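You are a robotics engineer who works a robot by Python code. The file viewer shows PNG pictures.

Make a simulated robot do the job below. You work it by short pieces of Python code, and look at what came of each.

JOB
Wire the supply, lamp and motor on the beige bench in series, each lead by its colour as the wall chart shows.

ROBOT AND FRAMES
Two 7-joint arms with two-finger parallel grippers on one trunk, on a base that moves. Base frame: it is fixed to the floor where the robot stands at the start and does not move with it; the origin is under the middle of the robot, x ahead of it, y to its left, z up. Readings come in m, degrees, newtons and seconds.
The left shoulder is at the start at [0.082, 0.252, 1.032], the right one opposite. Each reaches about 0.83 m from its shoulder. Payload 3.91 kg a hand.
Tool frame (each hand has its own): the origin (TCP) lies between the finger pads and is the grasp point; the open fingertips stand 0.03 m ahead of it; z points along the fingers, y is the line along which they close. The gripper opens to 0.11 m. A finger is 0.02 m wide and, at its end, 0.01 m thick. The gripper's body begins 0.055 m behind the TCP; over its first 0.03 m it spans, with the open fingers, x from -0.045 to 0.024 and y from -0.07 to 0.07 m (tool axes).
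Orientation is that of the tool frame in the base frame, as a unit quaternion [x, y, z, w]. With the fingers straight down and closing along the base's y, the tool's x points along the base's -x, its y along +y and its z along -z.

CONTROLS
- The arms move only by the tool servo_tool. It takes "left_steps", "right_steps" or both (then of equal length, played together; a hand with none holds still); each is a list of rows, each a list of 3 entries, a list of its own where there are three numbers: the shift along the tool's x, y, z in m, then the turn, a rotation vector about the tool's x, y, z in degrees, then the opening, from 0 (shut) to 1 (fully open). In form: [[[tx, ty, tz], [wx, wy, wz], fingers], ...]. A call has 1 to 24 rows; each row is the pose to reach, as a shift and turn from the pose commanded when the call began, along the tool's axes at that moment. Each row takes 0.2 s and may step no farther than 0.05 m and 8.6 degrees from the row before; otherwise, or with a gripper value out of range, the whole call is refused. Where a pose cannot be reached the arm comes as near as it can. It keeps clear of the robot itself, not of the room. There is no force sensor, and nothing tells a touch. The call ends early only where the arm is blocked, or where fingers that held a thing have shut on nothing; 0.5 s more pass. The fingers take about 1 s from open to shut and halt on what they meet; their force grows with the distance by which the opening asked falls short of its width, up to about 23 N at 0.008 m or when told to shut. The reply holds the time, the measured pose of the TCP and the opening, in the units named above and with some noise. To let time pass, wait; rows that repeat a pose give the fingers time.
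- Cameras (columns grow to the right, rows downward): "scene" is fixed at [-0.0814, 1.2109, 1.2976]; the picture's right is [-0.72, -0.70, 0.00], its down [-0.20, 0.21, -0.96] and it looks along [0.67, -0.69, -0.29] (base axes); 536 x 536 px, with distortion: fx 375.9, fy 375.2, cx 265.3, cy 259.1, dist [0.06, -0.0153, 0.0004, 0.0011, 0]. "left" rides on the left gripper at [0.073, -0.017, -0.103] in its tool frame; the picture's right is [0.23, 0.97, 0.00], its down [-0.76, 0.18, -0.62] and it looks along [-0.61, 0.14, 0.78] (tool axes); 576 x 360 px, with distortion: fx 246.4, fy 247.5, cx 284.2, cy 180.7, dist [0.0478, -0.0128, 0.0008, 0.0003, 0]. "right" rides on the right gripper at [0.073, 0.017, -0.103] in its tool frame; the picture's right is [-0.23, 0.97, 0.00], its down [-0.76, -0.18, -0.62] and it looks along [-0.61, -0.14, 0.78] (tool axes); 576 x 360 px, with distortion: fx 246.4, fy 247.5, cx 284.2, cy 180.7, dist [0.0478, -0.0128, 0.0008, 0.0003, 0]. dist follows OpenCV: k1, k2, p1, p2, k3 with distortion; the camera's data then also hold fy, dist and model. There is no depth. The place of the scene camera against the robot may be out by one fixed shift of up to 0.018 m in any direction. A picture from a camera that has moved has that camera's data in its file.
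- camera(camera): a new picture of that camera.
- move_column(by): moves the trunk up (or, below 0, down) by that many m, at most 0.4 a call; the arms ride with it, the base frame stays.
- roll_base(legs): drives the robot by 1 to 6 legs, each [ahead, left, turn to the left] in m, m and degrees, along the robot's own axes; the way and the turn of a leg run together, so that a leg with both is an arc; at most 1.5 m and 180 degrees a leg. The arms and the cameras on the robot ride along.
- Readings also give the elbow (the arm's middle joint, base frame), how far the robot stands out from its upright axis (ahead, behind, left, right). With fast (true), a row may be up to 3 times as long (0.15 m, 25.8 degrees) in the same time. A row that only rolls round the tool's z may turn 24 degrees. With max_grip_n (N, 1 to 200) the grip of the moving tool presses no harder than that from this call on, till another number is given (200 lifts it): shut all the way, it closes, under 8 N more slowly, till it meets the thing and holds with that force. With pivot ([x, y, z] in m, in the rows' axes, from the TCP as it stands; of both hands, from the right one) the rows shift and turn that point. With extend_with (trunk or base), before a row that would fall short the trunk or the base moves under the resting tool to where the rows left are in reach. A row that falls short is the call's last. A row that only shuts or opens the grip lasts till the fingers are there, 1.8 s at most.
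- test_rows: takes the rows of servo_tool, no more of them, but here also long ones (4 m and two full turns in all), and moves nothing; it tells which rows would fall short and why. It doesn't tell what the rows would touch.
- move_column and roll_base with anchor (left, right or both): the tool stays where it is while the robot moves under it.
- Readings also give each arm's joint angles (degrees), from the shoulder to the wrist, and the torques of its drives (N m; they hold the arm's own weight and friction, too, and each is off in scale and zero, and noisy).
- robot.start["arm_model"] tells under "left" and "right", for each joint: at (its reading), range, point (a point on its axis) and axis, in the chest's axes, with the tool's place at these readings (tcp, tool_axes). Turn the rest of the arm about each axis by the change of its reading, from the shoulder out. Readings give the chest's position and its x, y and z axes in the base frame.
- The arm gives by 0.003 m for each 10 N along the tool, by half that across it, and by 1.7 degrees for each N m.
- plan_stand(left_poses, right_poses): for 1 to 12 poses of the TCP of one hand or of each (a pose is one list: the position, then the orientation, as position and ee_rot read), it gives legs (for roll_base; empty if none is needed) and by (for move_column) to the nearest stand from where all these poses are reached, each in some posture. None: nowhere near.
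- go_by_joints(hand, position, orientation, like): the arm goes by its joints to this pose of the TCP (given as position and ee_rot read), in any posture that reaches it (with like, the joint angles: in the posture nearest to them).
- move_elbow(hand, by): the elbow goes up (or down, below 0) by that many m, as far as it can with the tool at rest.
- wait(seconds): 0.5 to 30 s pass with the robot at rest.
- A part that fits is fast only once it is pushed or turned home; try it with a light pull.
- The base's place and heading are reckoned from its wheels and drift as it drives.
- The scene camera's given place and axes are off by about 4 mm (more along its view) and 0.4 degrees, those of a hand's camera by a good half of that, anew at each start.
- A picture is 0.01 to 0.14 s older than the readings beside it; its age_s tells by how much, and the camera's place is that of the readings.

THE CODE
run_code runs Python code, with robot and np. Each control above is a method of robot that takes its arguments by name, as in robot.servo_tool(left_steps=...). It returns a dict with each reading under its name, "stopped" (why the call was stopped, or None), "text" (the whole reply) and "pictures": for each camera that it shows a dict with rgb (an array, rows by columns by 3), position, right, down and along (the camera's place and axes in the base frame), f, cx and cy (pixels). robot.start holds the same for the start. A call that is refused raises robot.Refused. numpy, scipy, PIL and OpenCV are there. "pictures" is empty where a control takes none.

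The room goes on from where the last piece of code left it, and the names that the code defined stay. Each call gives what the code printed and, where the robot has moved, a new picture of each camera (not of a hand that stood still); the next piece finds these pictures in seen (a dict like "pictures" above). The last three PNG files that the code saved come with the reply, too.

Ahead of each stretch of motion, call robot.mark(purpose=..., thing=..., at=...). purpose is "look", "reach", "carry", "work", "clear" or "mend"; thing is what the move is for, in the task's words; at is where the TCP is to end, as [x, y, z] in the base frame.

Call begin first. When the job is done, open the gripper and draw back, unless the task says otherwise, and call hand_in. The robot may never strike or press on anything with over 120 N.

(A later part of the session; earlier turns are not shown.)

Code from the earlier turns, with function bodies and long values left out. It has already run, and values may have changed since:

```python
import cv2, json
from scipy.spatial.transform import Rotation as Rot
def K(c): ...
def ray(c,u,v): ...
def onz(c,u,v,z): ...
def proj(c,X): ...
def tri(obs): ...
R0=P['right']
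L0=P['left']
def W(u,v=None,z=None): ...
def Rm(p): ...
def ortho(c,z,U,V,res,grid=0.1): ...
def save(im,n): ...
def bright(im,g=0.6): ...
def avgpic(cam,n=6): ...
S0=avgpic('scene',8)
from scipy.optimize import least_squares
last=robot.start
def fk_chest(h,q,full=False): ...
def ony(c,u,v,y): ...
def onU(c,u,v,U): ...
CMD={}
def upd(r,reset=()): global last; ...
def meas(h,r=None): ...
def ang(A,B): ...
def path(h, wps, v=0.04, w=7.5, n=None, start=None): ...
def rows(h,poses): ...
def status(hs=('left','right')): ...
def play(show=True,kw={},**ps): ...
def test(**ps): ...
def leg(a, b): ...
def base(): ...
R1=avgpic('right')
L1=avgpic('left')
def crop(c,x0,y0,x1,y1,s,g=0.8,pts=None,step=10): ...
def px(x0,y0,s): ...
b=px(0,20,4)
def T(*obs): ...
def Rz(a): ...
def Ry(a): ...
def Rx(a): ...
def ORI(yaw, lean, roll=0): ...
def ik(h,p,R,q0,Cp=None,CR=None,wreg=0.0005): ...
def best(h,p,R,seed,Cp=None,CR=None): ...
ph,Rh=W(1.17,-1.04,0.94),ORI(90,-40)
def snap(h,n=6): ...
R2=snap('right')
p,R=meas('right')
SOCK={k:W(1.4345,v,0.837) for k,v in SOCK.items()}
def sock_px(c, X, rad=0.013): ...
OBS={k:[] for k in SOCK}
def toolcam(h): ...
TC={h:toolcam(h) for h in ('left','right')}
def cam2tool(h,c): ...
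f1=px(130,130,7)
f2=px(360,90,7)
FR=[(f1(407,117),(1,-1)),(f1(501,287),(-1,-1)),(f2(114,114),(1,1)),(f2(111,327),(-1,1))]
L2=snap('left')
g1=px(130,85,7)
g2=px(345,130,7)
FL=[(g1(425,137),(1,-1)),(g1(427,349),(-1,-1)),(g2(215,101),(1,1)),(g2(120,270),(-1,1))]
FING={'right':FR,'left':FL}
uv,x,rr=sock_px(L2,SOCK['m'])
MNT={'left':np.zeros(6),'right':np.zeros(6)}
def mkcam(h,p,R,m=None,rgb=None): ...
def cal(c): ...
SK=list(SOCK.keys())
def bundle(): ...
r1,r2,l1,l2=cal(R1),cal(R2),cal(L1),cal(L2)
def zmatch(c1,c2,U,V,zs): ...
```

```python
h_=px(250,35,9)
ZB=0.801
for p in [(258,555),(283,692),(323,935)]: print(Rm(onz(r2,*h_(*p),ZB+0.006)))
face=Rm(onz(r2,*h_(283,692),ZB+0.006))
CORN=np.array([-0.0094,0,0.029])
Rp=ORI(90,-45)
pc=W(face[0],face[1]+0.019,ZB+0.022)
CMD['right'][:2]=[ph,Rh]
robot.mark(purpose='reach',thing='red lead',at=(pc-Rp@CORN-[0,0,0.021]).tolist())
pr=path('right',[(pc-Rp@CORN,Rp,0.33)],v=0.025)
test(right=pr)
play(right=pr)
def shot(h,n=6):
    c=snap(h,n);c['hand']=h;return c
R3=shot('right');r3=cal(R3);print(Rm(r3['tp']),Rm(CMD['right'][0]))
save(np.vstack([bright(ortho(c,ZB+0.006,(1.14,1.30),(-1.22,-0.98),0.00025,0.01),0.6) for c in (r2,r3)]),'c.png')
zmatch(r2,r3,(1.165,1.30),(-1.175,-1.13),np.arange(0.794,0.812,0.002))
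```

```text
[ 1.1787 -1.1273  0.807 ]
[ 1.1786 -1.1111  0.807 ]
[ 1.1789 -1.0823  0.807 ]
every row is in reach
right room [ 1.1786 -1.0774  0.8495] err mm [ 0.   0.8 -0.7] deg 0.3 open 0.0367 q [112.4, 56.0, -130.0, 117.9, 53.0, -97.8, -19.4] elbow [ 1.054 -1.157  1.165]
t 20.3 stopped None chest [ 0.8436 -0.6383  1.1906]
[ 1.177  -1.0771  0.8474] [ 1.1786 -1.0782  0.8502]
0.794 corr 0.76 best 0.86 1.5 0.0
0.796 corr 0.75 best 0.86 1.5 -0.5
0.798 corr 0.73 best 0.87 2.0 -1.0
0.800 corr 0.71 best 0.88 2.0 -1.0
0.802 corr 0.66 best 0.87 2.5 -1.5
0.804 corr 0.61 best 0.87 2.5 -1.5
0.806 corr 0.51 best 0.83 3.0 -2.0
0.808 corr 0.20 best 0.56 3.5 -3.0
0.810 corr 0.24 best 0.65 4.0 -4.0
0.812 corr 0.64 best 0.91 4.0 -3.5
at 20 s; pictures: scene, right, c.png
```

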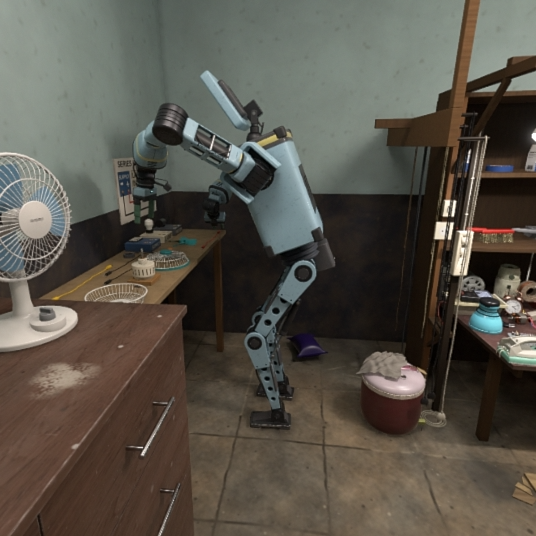

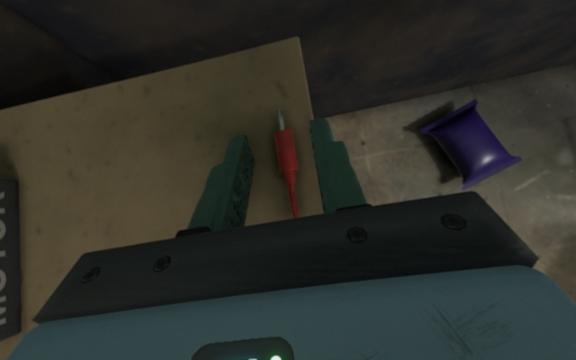

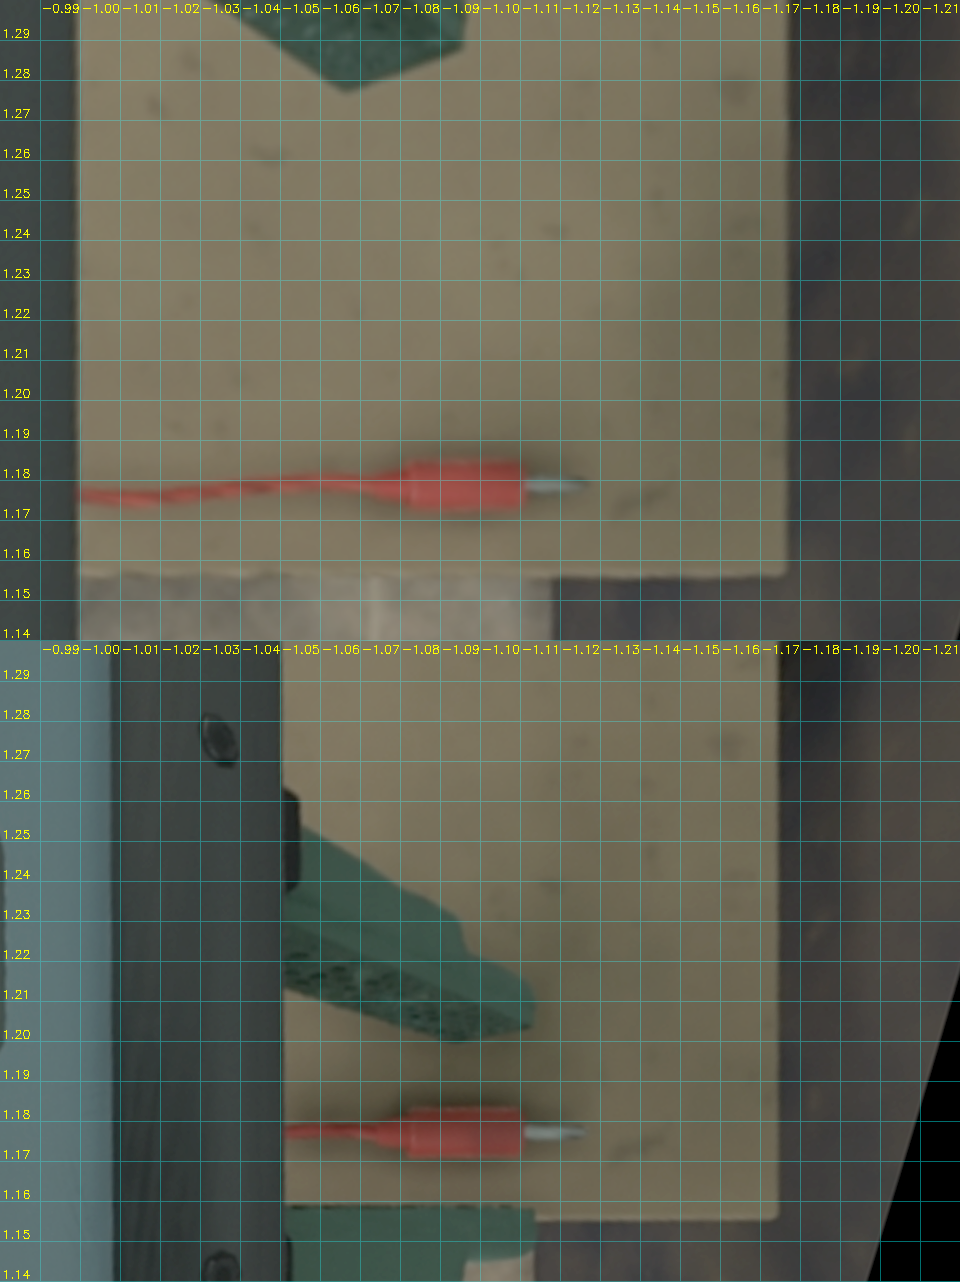

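```python
for c in (last['pictures'].get('right'),seen['right'],R3):
    if c is not None: print(Rm(cam2tool('right',c)[0]),np.degrees(Rot.from_matrix(Rp.T@cam2tool('right',c)[1]).as_rotvec()))
print(Rm(meas('right')[0]),np.degrees(Rot.from_matrix(Rp.T@meas('right')[1]).as_rotvec()))
def fkpose(h,r=None):
    r=r or last;p,R=fk_chest(h,r[h+'_joint angles']);CR=np.array(r['chest axes']).T;return CR@p+np.array(r['chest position']),CR@R
print(Rm(fkpose('right')[0]))
save(crop(R2,20,130,130,270,8,0.55),'a.png')
save(crop(R3,235,100,335,215,9,0.55),'b.png')
save(crop(L2,50,45,140,130,10,0.6),'c.png')
```

```text
[ 1.177  -1.0771  0.8474] [ 0.1113 -0.0872 -0.2556]
[ 1.177  -1.0771  0.8474] [ 0.1113 -0.0872 -0.2556]
[ 1.1786 -1.0774  0.8495] [ 0.0702 -0.0575 -0.2593]
[ 1.1774 -1.0766  0.8493]
at 20 s; pictures: a.png, b.png, c.png
```

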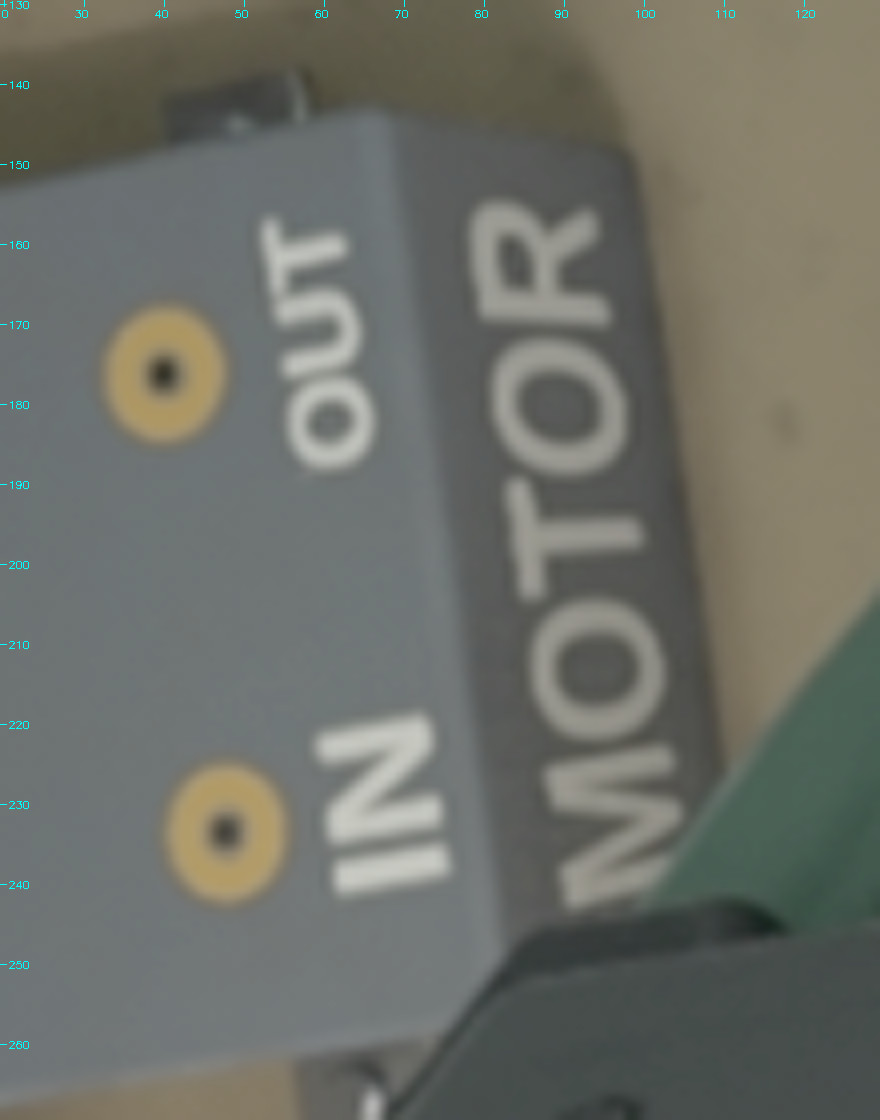

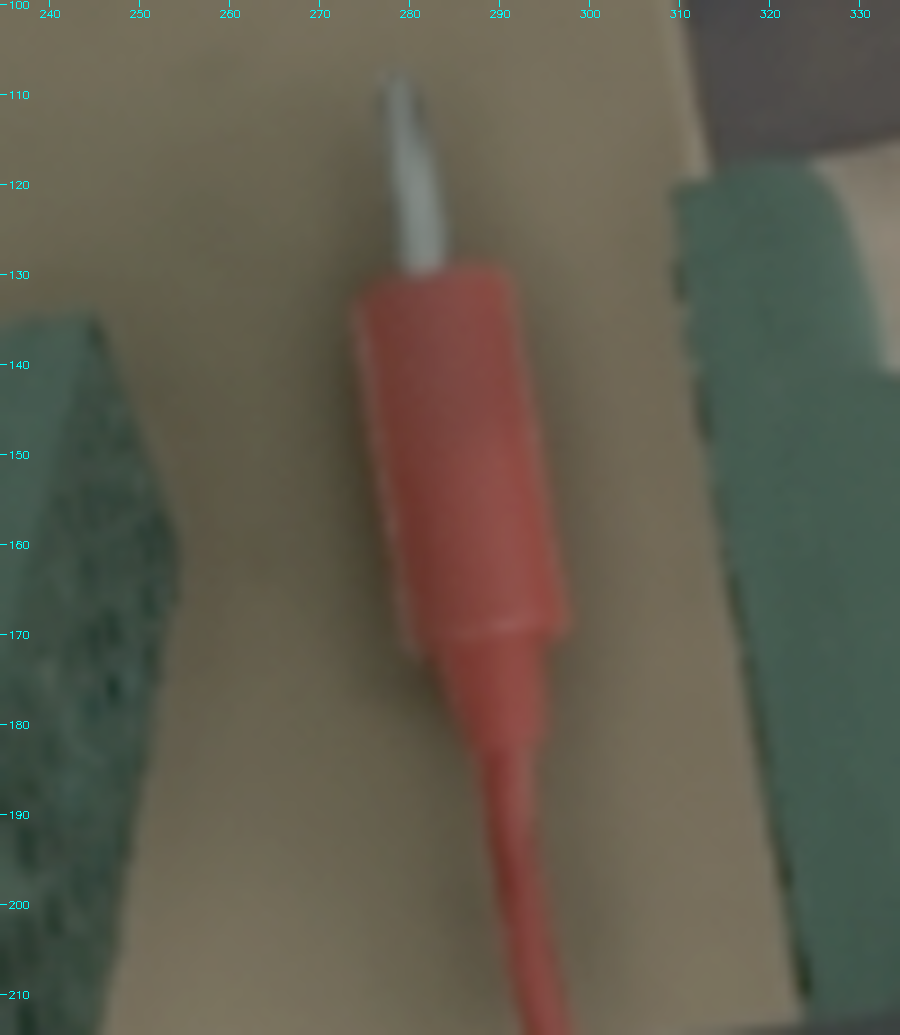

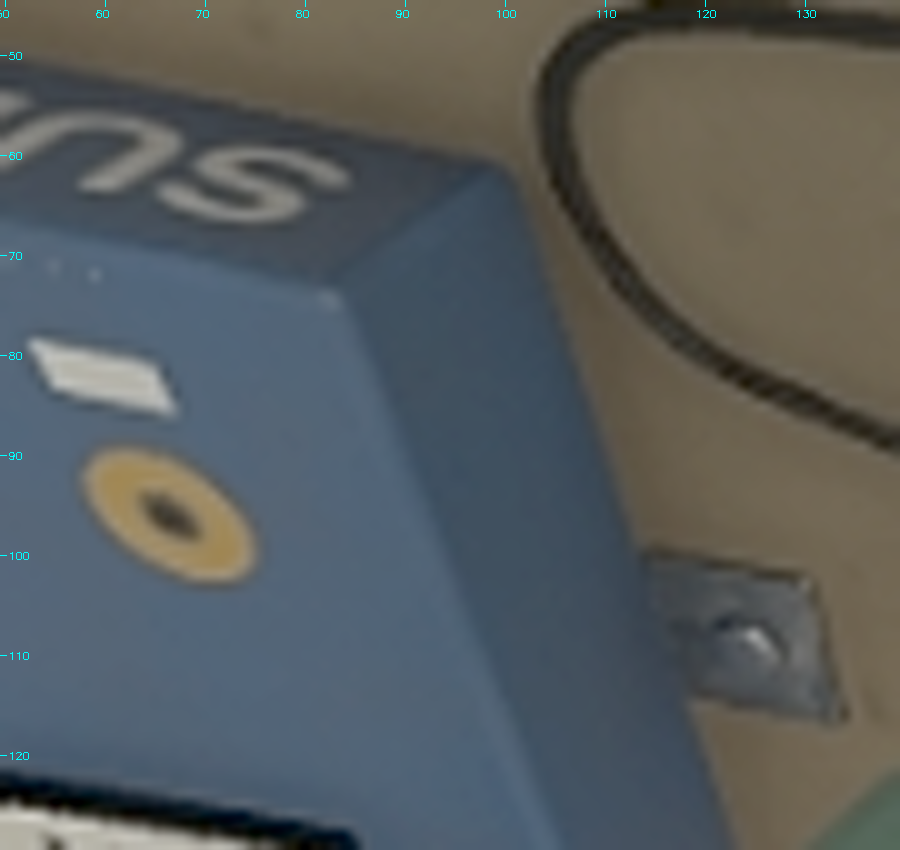

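```python
k=px(20,130,8)
t=Rm(onz(r2,*k(432,510),0.8375));print(t,onU(r2,*k(688,490),t[0]-0.0005))
k=px(50,45,10)
def onV(c,u,v,V):
    o,d=ray(c,u,v);o=Rm(o);d=Rm(d); return o+d*(V-o[1])/d[1]
t=Rm(onz(l2,*k(437,550),0.8375));print(t,onV(l2,*k(600,445),t[1]+0.0005))
def pose_est(h,c,free=True):
    ps=[cam2tool(h,c),meas(h),fkpose(h)]+([tuple(CMD[h][:2])] if free else [])
    return np.mean([p for p,R in ps],0),Rot.from_matrix([R for p,R in ps[:3]]).mean().as_matrix()
r3=mkcam('right',*pose_est('right',R3),rgb=R3['rgb'])
r2b=mkcam('right',(cam2tool('right',R2)[0]+np.array([1.5623,-0.0917,0.9403])+ph)/3,cam2tool('right',R2)[1],rgb=R2['rgb'])
k=px(235,100,9)
for p2,p3 in [((236,708),(354,295)),((333,688),(512,272)),((272,955),(405,658)),((376,930),(572,630)),((258,555),(396,70))]:
    print(T((r2b,h_(*p2)),(r3,k(*p3))),Rm(onz(r3,*k(*p3),0.8065)))
zmatch(r2b,r3,(1.165,1.29),(-1.172,-1.13),np.arange(0.792,0.808,0.002))
print(last['right_joint torques'])
```

```text
[ 1.4015 -1.0641  0.8375] [ 1.401  -1.0655  0.8005]
[ 1.4342 -0.6595  0.8375] [ 1.4382 -0.659   0.8014]
(array([ 1.1842, -1.1107,  0.808 ]), [0.0001, 0.0001]) [ 1.1843 -1.1113  0.8065]
(array([ 1.1703, -1.1028,  0.8311]), [0.0004, 0.0004]) [ 1.172  -1.1106  0.8065]
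(array([ 1.1885, -1.0866,  0.7829]), [0.0001, 0.0001]) [ 1.1848 -1.0827  0.8065]
(array([ 1.1727, -1.0831,  0.8025]), [0.0005, 0.0005]) [ 1.1719 -1.0826  0.8065]
(array([ 1.1782, -1.1269,  0.8095]), [0.0002, 0.0002]) [ 1.1783 -1.1283  0.8065]
0.792 corr 0.86 best 0.88 0.5 0.5
0.794 corr 0.86 best 0.87 0.5 0.5
0.796 corr 0.85 best 0.87 0.5 0.0
0.798 corr 0.85 best 0.86 0.5 0.0
0.800 corr 0.84 best 0.86 0.5 -0.5
0.802 corr 0.82 best 0.85 1.0 -0.5
0.804 corr 0.80 best 0.86 1.0 -1.0
0.806 corr 0.78 best 0.86 1.0 -1.0
0.808 corr 0.73 best 0.86 1.5 -1.5
[12.12, 0.58, 4.77, 2.29, -0.34, -0.68, 0.04]
at 20 s; pictures: none, as the robot has not moved
```

```python
ZB=0.800
pc=W(1.1785,-1.0925,ZB+0.0008)
pt=pc-Rp@CORN
pr=path('right',[(pt,Rp,0.25)],v=0.008)+[(pt,Rp,0.25),(pt,Rp,0.0)]
play(right=pr);print(last['right_joint torques'])
R4=shot('right');r4=mkcam('right',*pose_est('right',R4),rgb=R4['rgb'])
save(crop(R4,235,90,335,215,8,0.55),'b.png')
```

```text
right room [ 1.1792 -1.0781  0.8284] err mm [0.7 0.6 0.4] deg 0.1 open 0.0113 q [109.3, 54.2, -130.0, 115.1, 51.6, -95.9, -18.2] elbow [ 1.063 -1.151  1.155]
t 22.1 stopped None chest [ 0.8435 -0.6382  1.1905]
[11.21, -0.01, 3.7, 1.54, 0.0, -0.35, -0.01]
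at 22 s; pictures: scene, right, b.png
```

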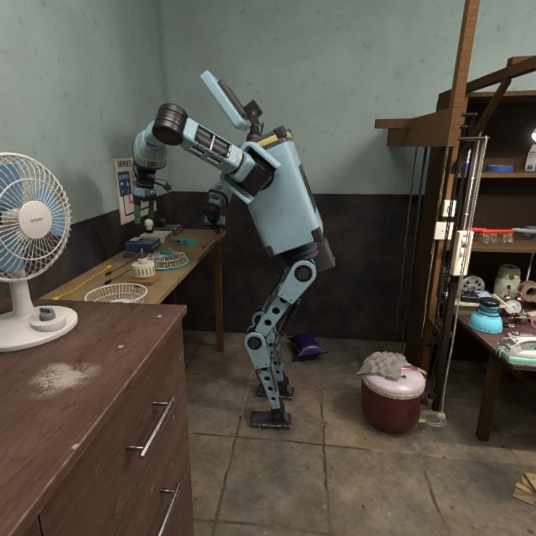

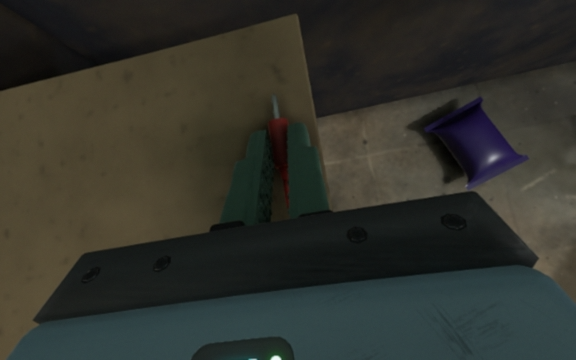

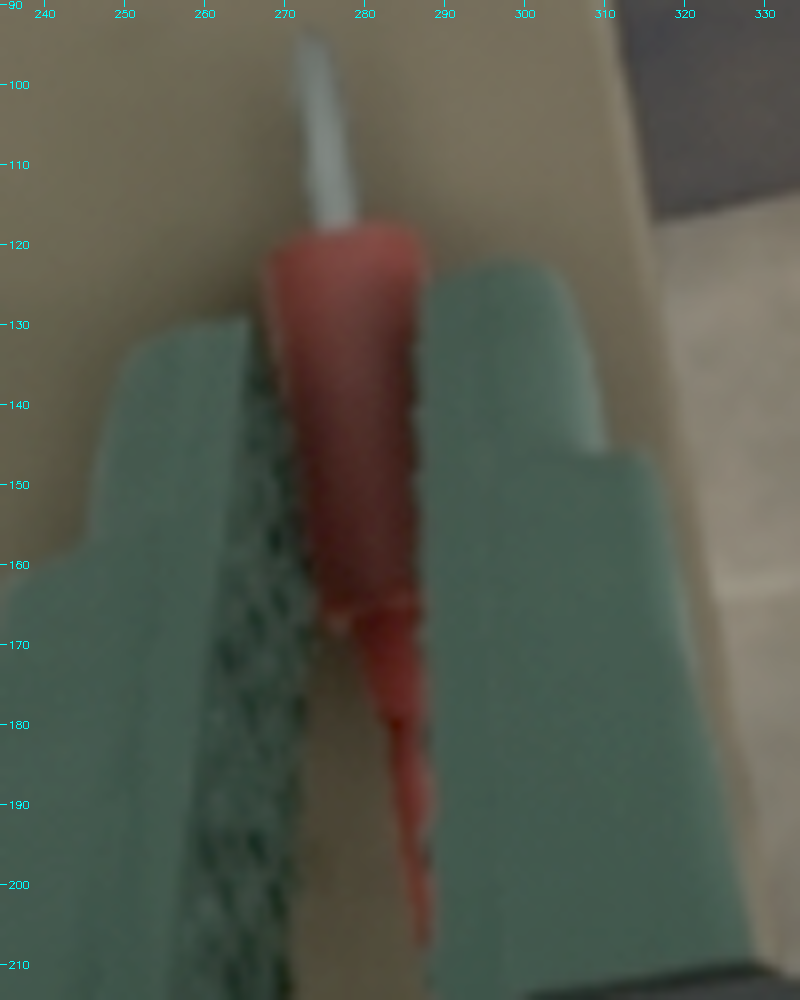

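```python
k=px(235,90,8)
tc=mkcam('right',np.zeros(3),np.eye(3))
for p in [(312,30),(345,243),(372,615)]:
    X=onz(r4,*k(*p),ZB+0.0062);print(Rm(X),r4['tR'].T@(X-r4['tp']))
pr=path('right',[(W(1.18,-1.06,0.89),ORI(90,-43),0),(W(1.20,-0.97,1.04),ORI(88,-28),0),(W(1.23,-0.89,1.15),ORI(80,-10),0),(W(1.30,-0.86,1.25),ORI(70,5),0)],v=0.03)
print(len(pr));test(right=pr)
pL,RL=W(1.22,-0.70,0.98),ORI(-45,45)
pl=path('left',[(pL,RL,0.6)],n=len(pr))
test(left=pl)
test(left=path('left',[(pL,RL,0.6),(W(1.30,-0.80,0.94),RL,0.6),(W(1.42,-0.74,0.87),RL,0)]))
print(best('left',pL,RL,last['left_joint angles']),best('left',pL,RL,[70,60,-30,100,100,-70,0]))
print(best('left',W(1.30,-0.80,0.94),RL,last['left_joint angles']),best('left',W(1.30,-0.80,0.94),RL,[70,60,-30,100,100,-70,0]))
print(best('left',W(1.42,-0.74,0.87),RL,last['left_joint angles']),best('left',W(1.42,-0.74,0.87),RL,[70,60,-30,100,100,-70,0]))
```

```text
[ 1.179  -1.1286  0.8062] [0.0209 0.0004 0.0518]
[ 1.1791 -1.1115  0.8062] [0.0088 0.0003 0.0397]
[ 1.1815 -1.0829  0.8062] [-0.0114 -0.0022  0.0195]
18
every row is in reach
left hand would fall short: row 12, 13, 14, 15, 16, 17, 18 (row 12: joint 1, 2 at its end (1 is at the shoulder); short by 0.013 m and 2.0 degrees; another posture of the arm reaches the last pose; with extend_with the robot looks for a place from which the rows are in reach)
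left hand would fall short: row 6, 7, 8, 9, 10, 11, 12, 13, 14, 15, 16 (row 6: joint 1, 2 at its end (1 is at the shoulder); short by 0.023 m and 4.0 degrees; another posture of the arm reaches the last pose; with extend_with the robot looks for a place from which the rows are in reach)
(array([-66., 147.,  74., 131.,  37., -48.,  74.]), 1.664, array([ 1.17, -0.24,  1.19])) (array([ 95.,  21., -88., 126.,  35., -74.,  64.]), 0.0, array([ 1.18, -0.3 ,  1.09]))
(array([-66., 147.,  71., 118.,  37., -29.,  68.]), 4.595, array([ 1.17, -0.24,  1.18])) (array([ 89.,   4., -84.,  95.,  34., -65.,  51.]), 0.0, array([ 1.18, -0.4 ,  1.05]))
(array([-66., 147.,  64., 103.,  40., -19.,  62.]), 4.661, array([ 1.17, -0.24,  1.18])) (array([ 82.,   7., -76.,  72.,  42., -47.,  25.]), 0.0, array([ 1.16, -0.38,  1.02]))
at 22 s; pictures: scene
```

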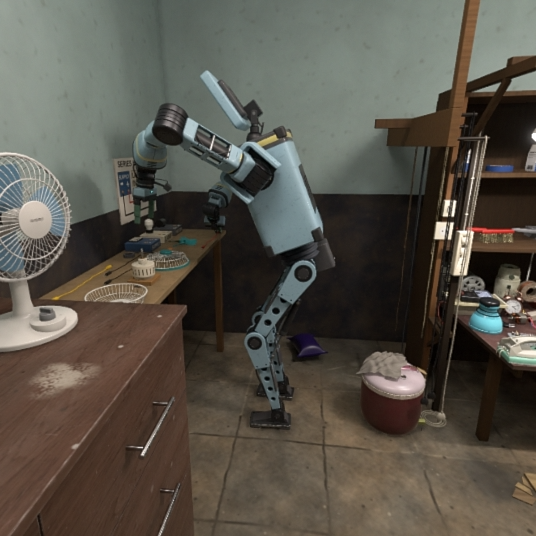

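```python
robot.mark(purpose='carry',thing='red lead',at=pr[-1][0].tolist())
play(right=pr)
def jpath(h,q1):
    q0=np.array(last[h+'_joint angles']);Cp=np.array(last['chest position']);CR=np.array(last['chest axes']).T
    for s in np.linspace(0,1,11):
        p,R,pts=fk_chest(h,q0+(q1-q0)*s,True);print('tip',Rm(CR@(p+R@[0,0,0.03])+Cp).round(3),'wrist',Rm(CR@pts[5]+Cp).round(3),'elbow',Rm(CR@pts[3]+Cp).round(3))
q1,e,el=best('left',pL,RL,[70,60,-30,100,100,-70,0]);jpath('left',q1)
S=avgpic('scene');save(crop(S,110,100,280,290,6,0.7),'a.png')
```

```text
right room [ 1.2985 -0.8616  1.2485] err mm [-1.5 -1.6 -1.5] deg 0.2 open 0.0113 q [145.7, 38.2, -96.0, 86.7, 118.1, -101.8, -20.0] elbow [ 1.086 -1.078  1.337]
t 26.2 stopped None chest [ 0.8434 -0.6384  1.1913]
tip [ 1.32  -0.432  0.998] wrist [ 1.29  -0.432  1.216] elbow [ 1.107 -0.222  1.35 ]
tip [ 1.329 -0.298  1.025] wrist [ 1.277 -0.32   1.238] elbow [ 1.042 -0.158  1.355]
tip [ 1.304 -0.199  1.023] wrist [ 1.244 -0.231  1.232] elbow [ 0.978 -0.108  1.331]
tip [ 1.272 -0.148  0.988] wrist [ 1.21  -0.175  1.198] elbow [ 0.93  -0.073  1.28 ]
tip [ 1.253 -0.152  0.935] wrist [ 1.189 -0.162  1.146] elbow [ 0.907 -0.056  1.212]
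tip [ 1.256 -0.205  0.885] wrist [ 1.189 -0.191  1.095] elbow [ 0.913 -0.059  1.14 ]
tip [ 1.273 -0.297  0.857] wrist [ 1.201 -0.256  1.061] elbow [ 0.948 -0.08   1.078]
tip [ 1.29  -0.41   0.859] wrist [ 1.212 -0.346  1.054] elbow [ 1.004 -0.119  1.038]
tip [ 1.293 -0.527  0.885] wrist [ 1.207 -0.444  1.07 ] elbow [ 1.069 -0.171  1.026]
tip [ 1.272 -0.633  0.922] wrist [ 1.176 -0.535  1.094] elbow [ 1.131 -0.234  1.044]
tip [ 1.232 -0.717  0.954] wrist [ 1.124 -0.607  1.111] elbow [ 1.177 -0.303  1.087]
at 27 s; pictures: scene, right, a.png
```

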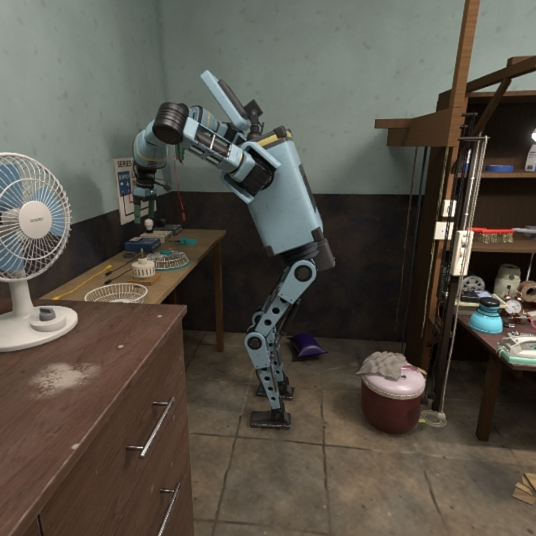

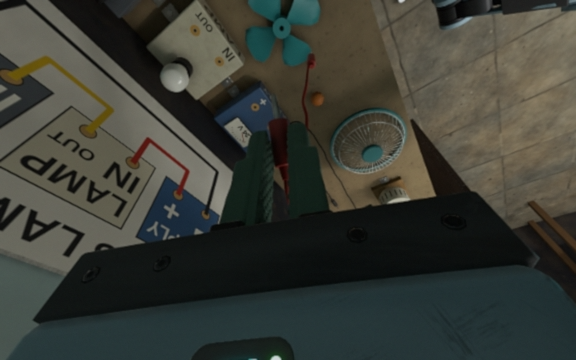

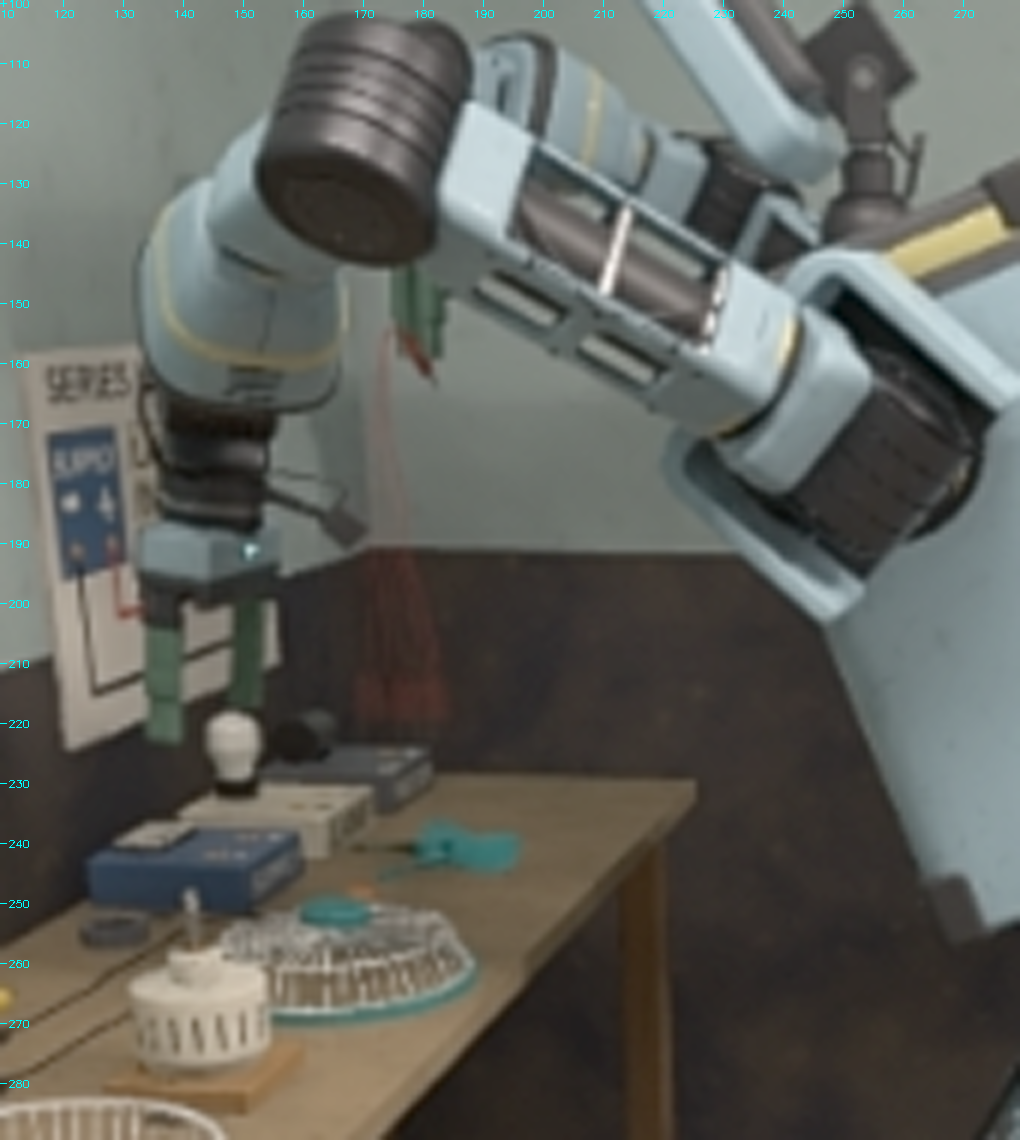

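```python
for pL,RL in [(W(1.24,-0.68,1.06),ORI(-45,35)),(W(1.24,-0.66,1.08),ORI(-45,30))]:
    q1,e,el=best('left',pL,RL,[70,60,-30,100,100,-70,0])
    q1,e,el=ik('left',pL,RL,q1+[25,5,-30,0,0,0,0]);print(q1,e);jpath('left',q1)
R5=shot('right',1);r5=mkcam('right',*pose_est('right',R5),rgb=R5['rgb'])
save(bright(ortho(r5,0.81,(1.1,1.6),(-1.05,-0.1),0.0007,0.05),0.6),'a.png')
print(T((S0,(141.3,248)),(l2,(507,60))))
```

```text
[ 131.1364   21.0943 -103.0867  121.3096   69.9763  -57.6772   66.4014] 0.0001010978177041983
tip [ 1.32  -0.432  0.998] wrist [ 1.29  -0.432  1.216] elbow [ 1.107 -0.222  1.35 ]
tip [ 1.333 -0.301  1.047] wrist [ 1.274 -0.314  1.259] elbow [ 1.03  -0.158  1.365]
tip [ 1.313 -0.207  1.061] wrist [ 1.237 -0.218  1.267] elbow [ 0.959 -0.106  1.342]
tip [ 1.291 -0.168  1.039] wrist [ 1.203 -0.16   1.24 ] elbow [ 0.911 -0.072  1.286]
tip [ 1.289 -0.188  1.002] wrist [ 1.192 -0.149  1.195] elbow [ 0.899 -0.056  1.215]
tip [ 1.308 -0.26   0.976] wrist [ 1.208 -0.184  1.157] elbow [ 0.926 -0.059  1.15 ]
tip [ 1.329 -0.366  0.978] wrist [ 1.235 -0.257  1.145] elbow [ 0.983 -0.082  1.109]
tip [ 1.332 -0.483  1.002] wrist [ 1.251 -0.353  1.16 ] elbow [ 1.055 -0.122  1.104]
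tip [ 1.31  -0.588  1.029] wrist [ 1.241 -0.454  1.19 ] elbow [ 1.122 -0.174  1.137]
tip [ 1.275 -0.661  1.041] wrist [ 1.206 -0.541  1.213] elbow [ 1.166 -0.236  1.202]
tip [ 1.252 -0.692  1.035] wrist [ 1.163 -0.603  1.216] elbow [ 1.176 -0.302  1.284]
[ 135.4833   23.1708 -102.8631  120.0331   81.6321  -58.7896   58.8971] 0.00010833728238104622
tip [ 1.32  -0.432  0.998] wrist [ 1.29  -0.432  1.216] elbow [ 1.107 -0.222  1.35 ]
tip [ 1.333 -0.303  1.05 ] wrist [ 1.274 -0.314  1.262] elbow [ 1.029 -0.159  1.367]
tip [ 1.312 -0.212  1.068] wrist [ 1.236 -0.218  1.275] elbow [ 0.957 -0.108  1.345]
tip [ 1.29  -0.174  1.05 ] wrist [ 1.202 -0.159  1.251] elbow [ 0.908 -0.073  1.29 ]
tip [ 1.288 -0.194  1.018] wrist [ 1.192 -0.145  1.209] elbow [ 0.897 -0.056  1.221]
tip [ 1.306 -0.264  0.997] wrist [ 1.208 -0.178  1.174] elbow [ 0.924 -0.059  1.157]
tip [ 1.325 -0.367  1.001] wrist [ 1.236 -0.248  1.163] elbow [ 0.981 -0.079  1.118]
tip [ 1.325 -0.48   1.026] wrist [ 1.254 -0.341  1.181] elbow [ 1.053 -0.117  1.116]
tip [ 1.302 -0.579  1.051] wrist [ 1.247 -0.441  1.213] elbow [ 1.118 -0.167  1.154]
tip [ 1.269 -0.647  1.06 ] wrist [ 1.214 -0.529  1.238] elbow [ 1.159 -0.226  1.222]
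tip [ 1.251 -0.671  1.054] wrist [ 1.173 -0.593  1.245] elbow [ 1.164 -0.29   1.306]
(array([ 1.2719, -0.2823,  0.9297]), [0.0034, 0.0034])
at 31 s; pictures: a.png
```

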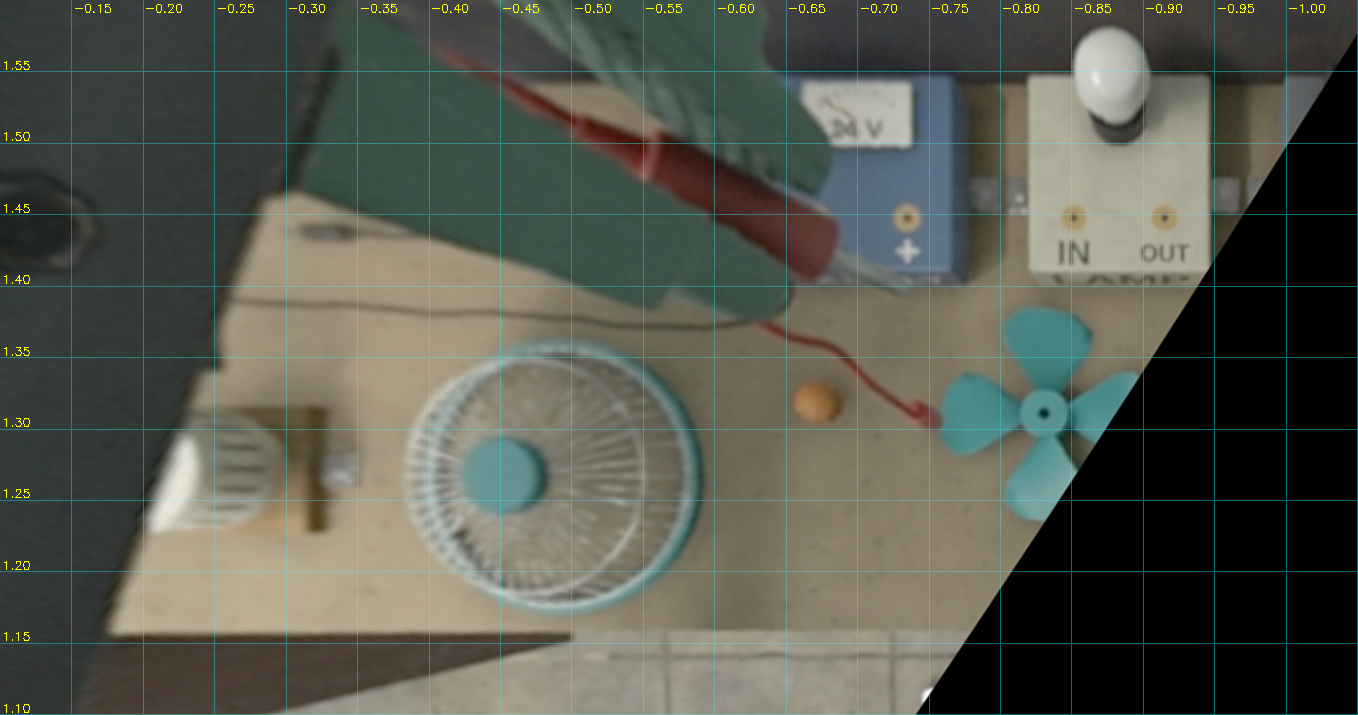

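```python
pL,RL=W(1.24,-0.68,1.07),ORI(-45,35)
q1,e,el=ik('left',pL,RL,[132,21,-103,121,70,-58,66]);print(q1,e)
robot.mark(purpose='reach',thing='red lead, hanging plug',at=W(1.30,-0.80,0.95).tolist())
try:
    r=robot.go_by_joints(hand='left',position=pL.tolist(),orientation=Rot.from_matrix(RL).as_quat().tolist(),like=q1.tolist());upd(r,('left',));print(r['stopped']);status()
    if r['stopped'] is None: CMD['left'][:2]=[pL,RL]
    print(Rm(meas('left')[0]-pL),ang(meas('left')[1],RL))
except robot.Refused as e: print(e)
```

```text
[ 132.235    21.2682 -102.352   121.0919   71.8457  -57.9191   65.5372] 2.9500263582292727e-05
None
left room [ 1.2416 -0.6802  1.0704] err mm [0. 0. 0.] deg 0.0 open 0.11 q [128.6, 21.9, -99.3, 121.2, 70.4, -61.2, 64.4] elbow [ 1.178 -0.297  1.274]
right room [ 1.3009 -0.8611  1.2466] err mm [ 0.9 -1.1 -3.4] deg 0.3 open 0.0113 q [145.4, 38.2, -96.2, 86.9, 118.0, -101.6, -20.1] elbow [ 1.084 -1.08   1.34 ]
t 37.5 stopped None chest [ 0.8425 -0.6387  1.1929]
[ 0.0016 -0.0002  0.0004] 0.42795635158473627
at 38 s; pictures: scene, left
```

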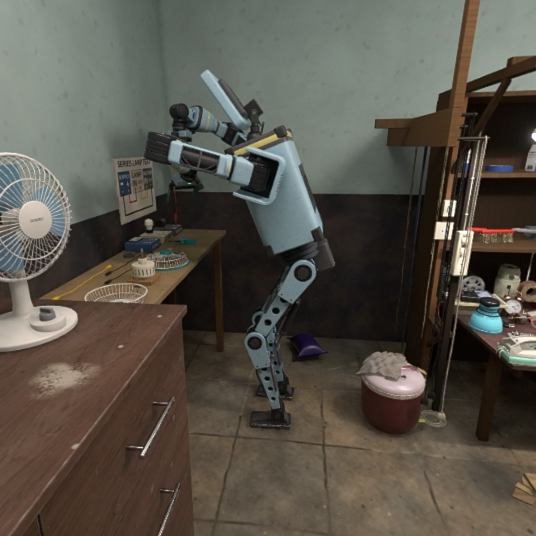

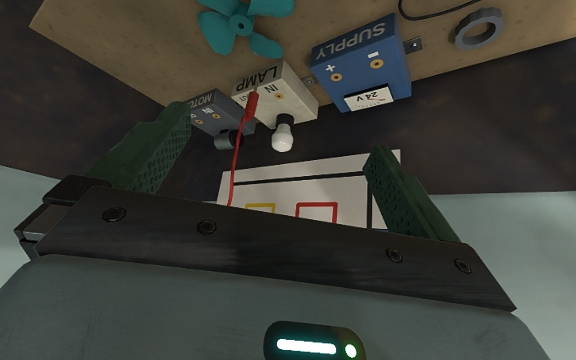

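```python
def redmask(im):
    im=im.astype(float);return (im[...,0]>1.7*im[...,1])&(im[...,0]>1.6*im[...,2])&(im[...,0]>40)
Ls=[]
for i in range(10):
    r=robot.camera(camera='left');c=r['pictures']['left'];Ls.append(c)
    m=redmask(c['rgb'][85:122,215:295]);m=cv2.morphologyEx(m.astype(np.uint8),cv2.MORPH_OPEN,np.ones((4,4)));ys,xs=np.nonzero(m)
    print(r['taken'],round(xs.mean()+215,1),round(ys.mean()+85,1))
L3=shot('left',1);R6=shot('right',1)
l3=mkcam('left',*pose_est('left',L3),rgb=L3['rgb']);r6=mkcam('right',*pose_est('right',R6,False),rgb=R6['rgb'])
save(crop(L3,200,60,300,150,9,0.6),'a.png');save(crop(R6,250,50,340,140,9,0.6),'b.png')
```

```text
247.1 106.7
 246.7 106.1
 246.4 105.9
 246.0 105.8
 245.7 105.7
 245.7 105.7
 245.7 105.8
 245.7 105.7
 245.7 105.7
 245.7 105.7
at 42 s; pictures: a.png, b.png
```

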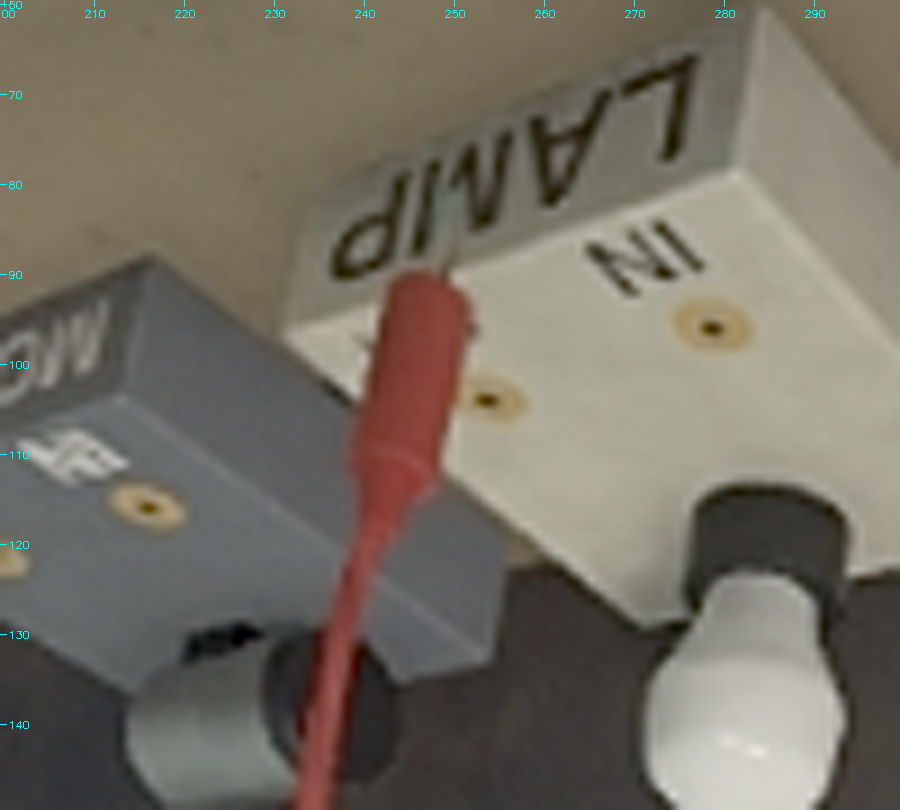

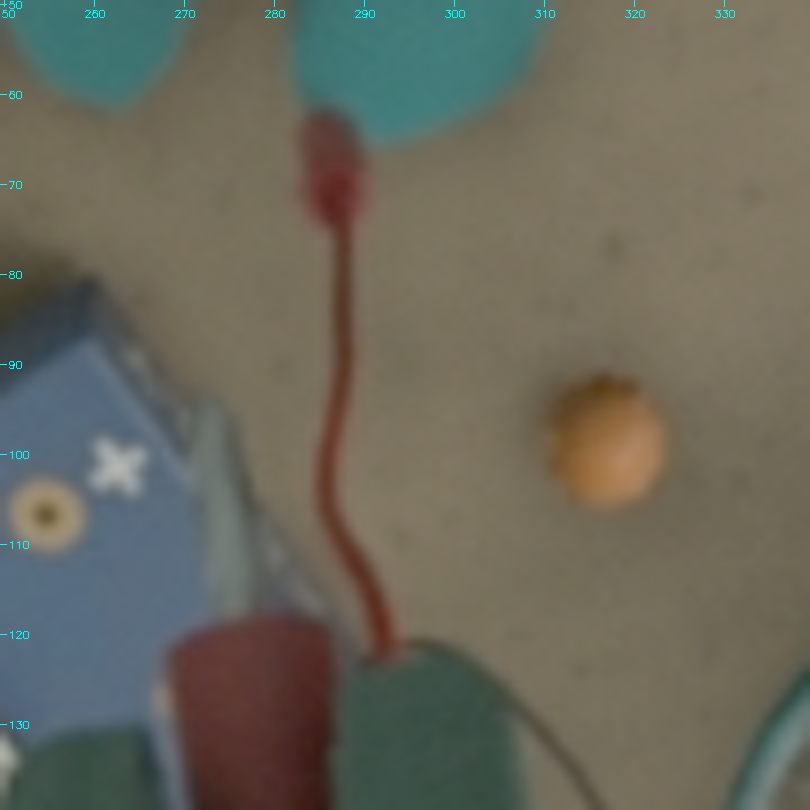

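```python
ka=px(200,60,9);kb=px(250,50,9)
for c,C,ks in ((l3,L3,['m','p','mi']),(r6,R6,['p','li','lo'])):
    for k in ks:
        uv,x,rr=sock_px(c,SOCK[k]);print(k,uv,x,round(rr,4));OBS[k].append((C,uv))
OBS['li'].append((L3,np.array(ka(714,326))))
xb=bundle()
l3=mkcam('left',l3['tp'],l3['tR'],rgb=l3['rgb']);r6=mkcam('right',r6['tp'],r6['tR'],rgb=r6['rgb'])
F,e=T((l3,ka(429,306)),(r6,kb(328,137)));B,e2=T((l3,ka(393,478)),(r6,kb(337,197)));print(F,e,B,e2,np.linalg.norm(F-B),(F-B)/np.linalg.norm(F-B))
```

```text
m [376.6121  63.7052] [ 1.4388 -0.6897  0.8385] 0.0087
p [336.12    77.1507] [ 1.4389 -0.7502  0.8385] 0.0086
mi [215.9786 115.7488] [ 1.4387 -1.0313  0.8385] 0.0089
p [254.7313 106.7514] [ 1.4364 -0.746   0.8385] 0.0088
li [218.9036  61.1654] [ 1.4367 -0.8561  0.8385] 0.0087
lo [194.6048  30.107 ] [ 1.4368 -0.916   0.8385] 0.0087
cost 14.568643978452851 dof 46
L [-0.0007 -0.0002 -0.0024 -0.0026  0.0012 -0.0006] R [-0.0017  0.0021  0.0006  0.0004  0.002  -0.0013]
row [ 1.4351 -0.6886  0.8398  0.0009  0.0599  0.1693] [0.0008 0.0006 0.0012 0.0019 0.0002 0.0004] finger [0.0094 0.0554 0.0285] [0.0001 0.0003 0.001 ]
[[ 0.0002 -0.0002  0.0005  0.0002 -0.     -0.0001]
 [ 0.0002  0.      0.0001 -0.0001 -0.0004  0.0003]
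 [ 0.      0.      0.      0.     -0.      0.    ]
 [-0.0004  0.0002 -0.0004  0.0002  0.0011  0.0006]
 [ 0.0003 -0.0004 -0.0002 -0.0012 -0.0005 -0.0008]
 [-0.0002  0.0004  0.      0.0003  0.0001  0.0008]]
[ 1.3188 -0.8089  0.9313] [0.0003, 0.0003] [ 1.3181 -0.8082  0.9587] [0.0, 0.0] 0.027344282112284825 [ 0.025  -0.0228 -0.9994]
at 42 s; pictures: none, as the robot has not moved
```

```python
D45=np.array([1,0,1])/2**.5;N45=np.array([-1,0,1])/2**.5
RL=ORI(-45,45)
Fw=W((F+B)/2-[0,0,0.0145])
pg=Fw-RL@(0.034*D45+0.014*N45)
pl=path('left',[(pg-RL@N45*0.06+[0,0,0.025],RL,0.42),(pg,RL,0.36)],v=0.025)
test(left=pl)
test(left=pl+path('left',[(SOCK['p']-RL@(0.034*D45+0.014*N45),RL,0)],start=pl[-1]))
robot.mark(purpose='reach',thing='red lead, hanging plug',at=pg.tolist())
play(left=pl)
def look(h,n=3,free=True):
    C=shot(h,n);c=mkcam(h,*pose_est(h,C,free),rgb=C['rgb']);c['raw']=C;return c
l4=look('left');r7=look('right',free=False)
save(crop(l4,230,80,340,200,8,0.6,pts=[Fw,Fw+[0,0,0.029],Fw-[0,0,0.017]]),'a.png');save(crop(r7,250,30,350,130,9,0.6),'b.png')
```

```text
every row is in reach
every row is in reach
left room [ 1.3095 -0.7994  0.9636] err mm [ 0.9 -0.8 -0.9] deg 0.2 open 0.0409 q [113.0, 3.1, -106.1, 95.1, 46.2, -49.6, 70.5] elbow [ 1.201 -0.408  1.182]
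t 44.1 stopped None chest [ 0.8442 -0.6386  1.1917]
at 44 s; pictures: scene, left, a.png, b.png
```

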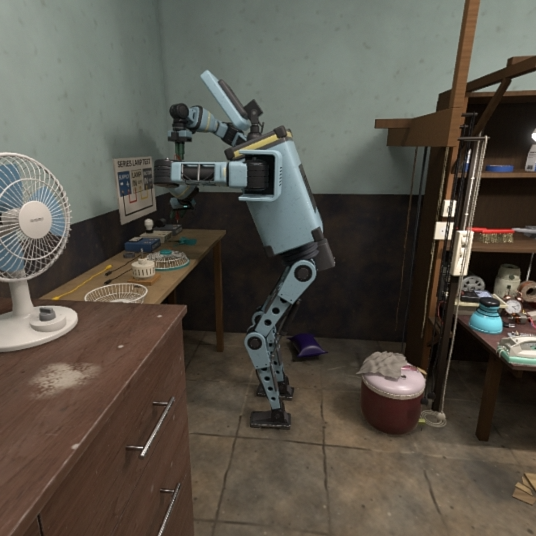

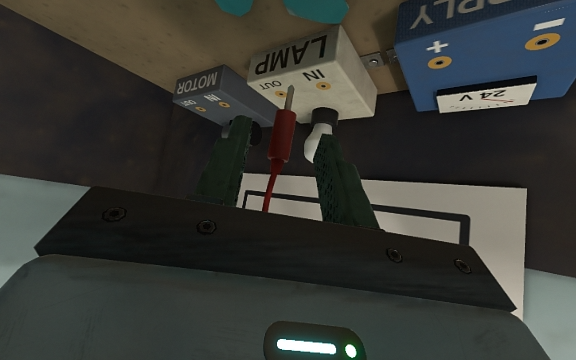

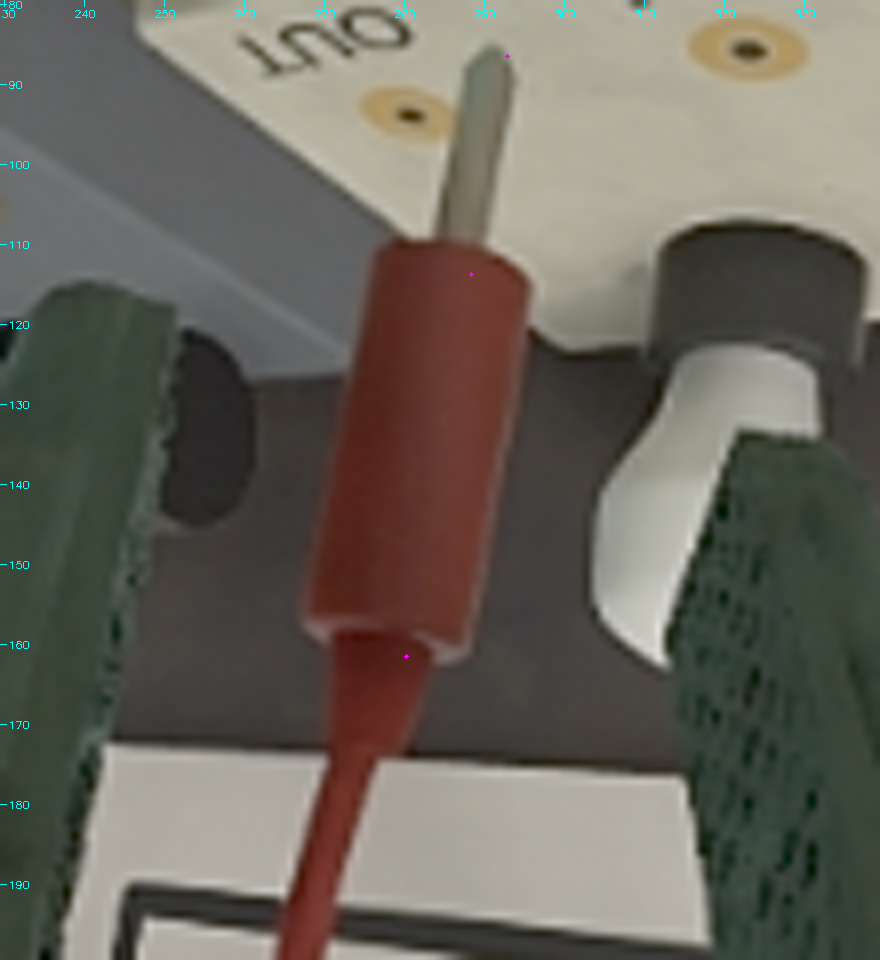

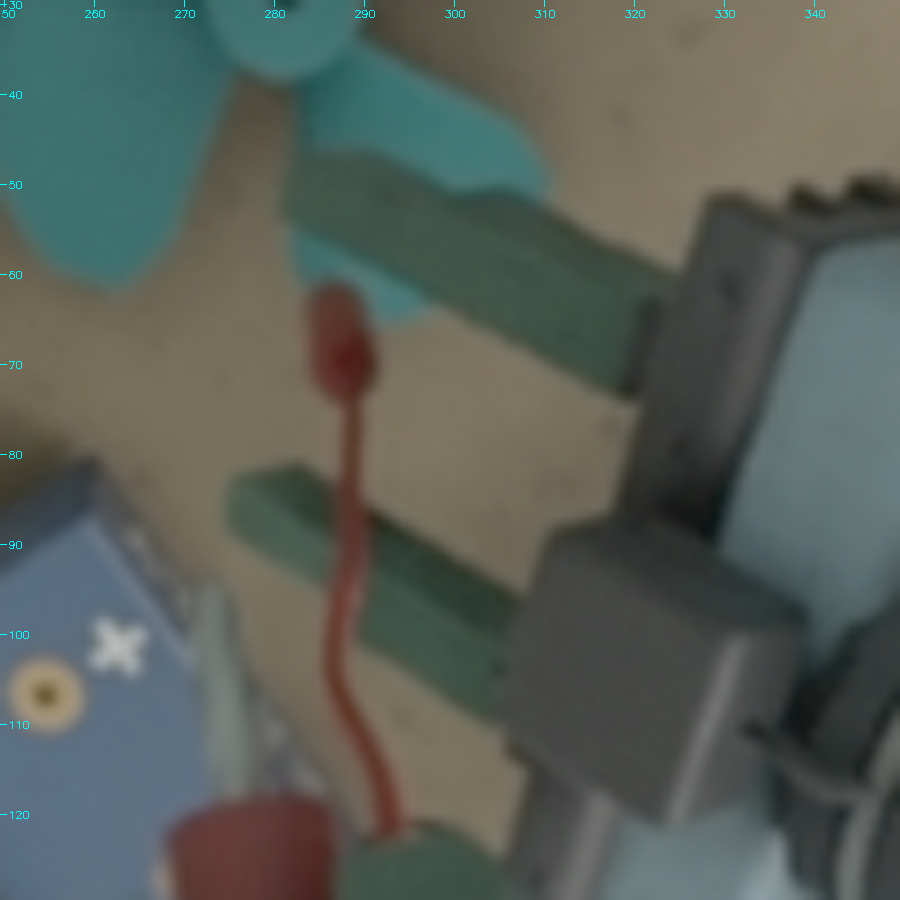

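```python
play(left=[(pg,RL,0.0)])
RR=ORI(45,45)
TIP={'right':np.array([0.0209,0,0.0518]),'left':0.0515*D45+0.014*N45}
def above(h,k,R,dz,du=0,dv=0): return SOCK[k]+W(du,dv,dz)-R@TIP[h]
if 0.008<last['left_opening']<0.014:
    pr=path('right',[(above('right','li',RR,0.11,0.012,-0.02),RR,0)],n=11)
    pr+=path('right',[(above('right','li',RR,0.02),RR,0)],n=5,start=pr[-1])
    pl=path('left',[(above('left','p',RL,0.10,0.012,0.02),RL,0)],n=11)
    pl+=path('left',[(above('left','p',RL,0.02),RL,0)],n=5,start=pl[-1])
    t=test(left=pl,right=pr)
    if 'every row' in t['text']:
        robot.mark(purpose='carry',thing='red lead to supply + and lamp IN',at=pr[-1][0].tolist())
        play(left=pl,right=pr)
```

```text
left room [ 1.3095 -0.7991  0.9638] err mm [ 1.  -0.4 -0.7] deg 0.2 open 0.0108 q [113.0, 3.1, -106.1, 95.2, 46.1, -49.7, 70.6] elbow [ 1.202 -0.408  1.182]
t 45.2 stopped None chest [ 0.844  -0.6387  1.1917]
every row is in reach
left room [ 1.4248 -0.7397  0.9137] err mm [-0.5 -1.1  2.4] deg 0.2 open 0.0108 q [108.9, 6.9, -110.7, 75.1, 58.2, -31.4, 48.6] elbow [ 1.204 -0.386  1.154]
right room [ 1.4191 -0.8736  0.9114] err mm [-0.8 -0.2  0.2] deg 0.3 open 0.0113 q [105.0, 49.9, -104.0, 90.5, 91.9, -26.0, -9.2] elbow [ 1.085 -1.133  1.149]
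t 48.9 stopped None chest [ 0.8438 -0.6388  1.191 ]
at 49 s; pictures: scene, right, left
```

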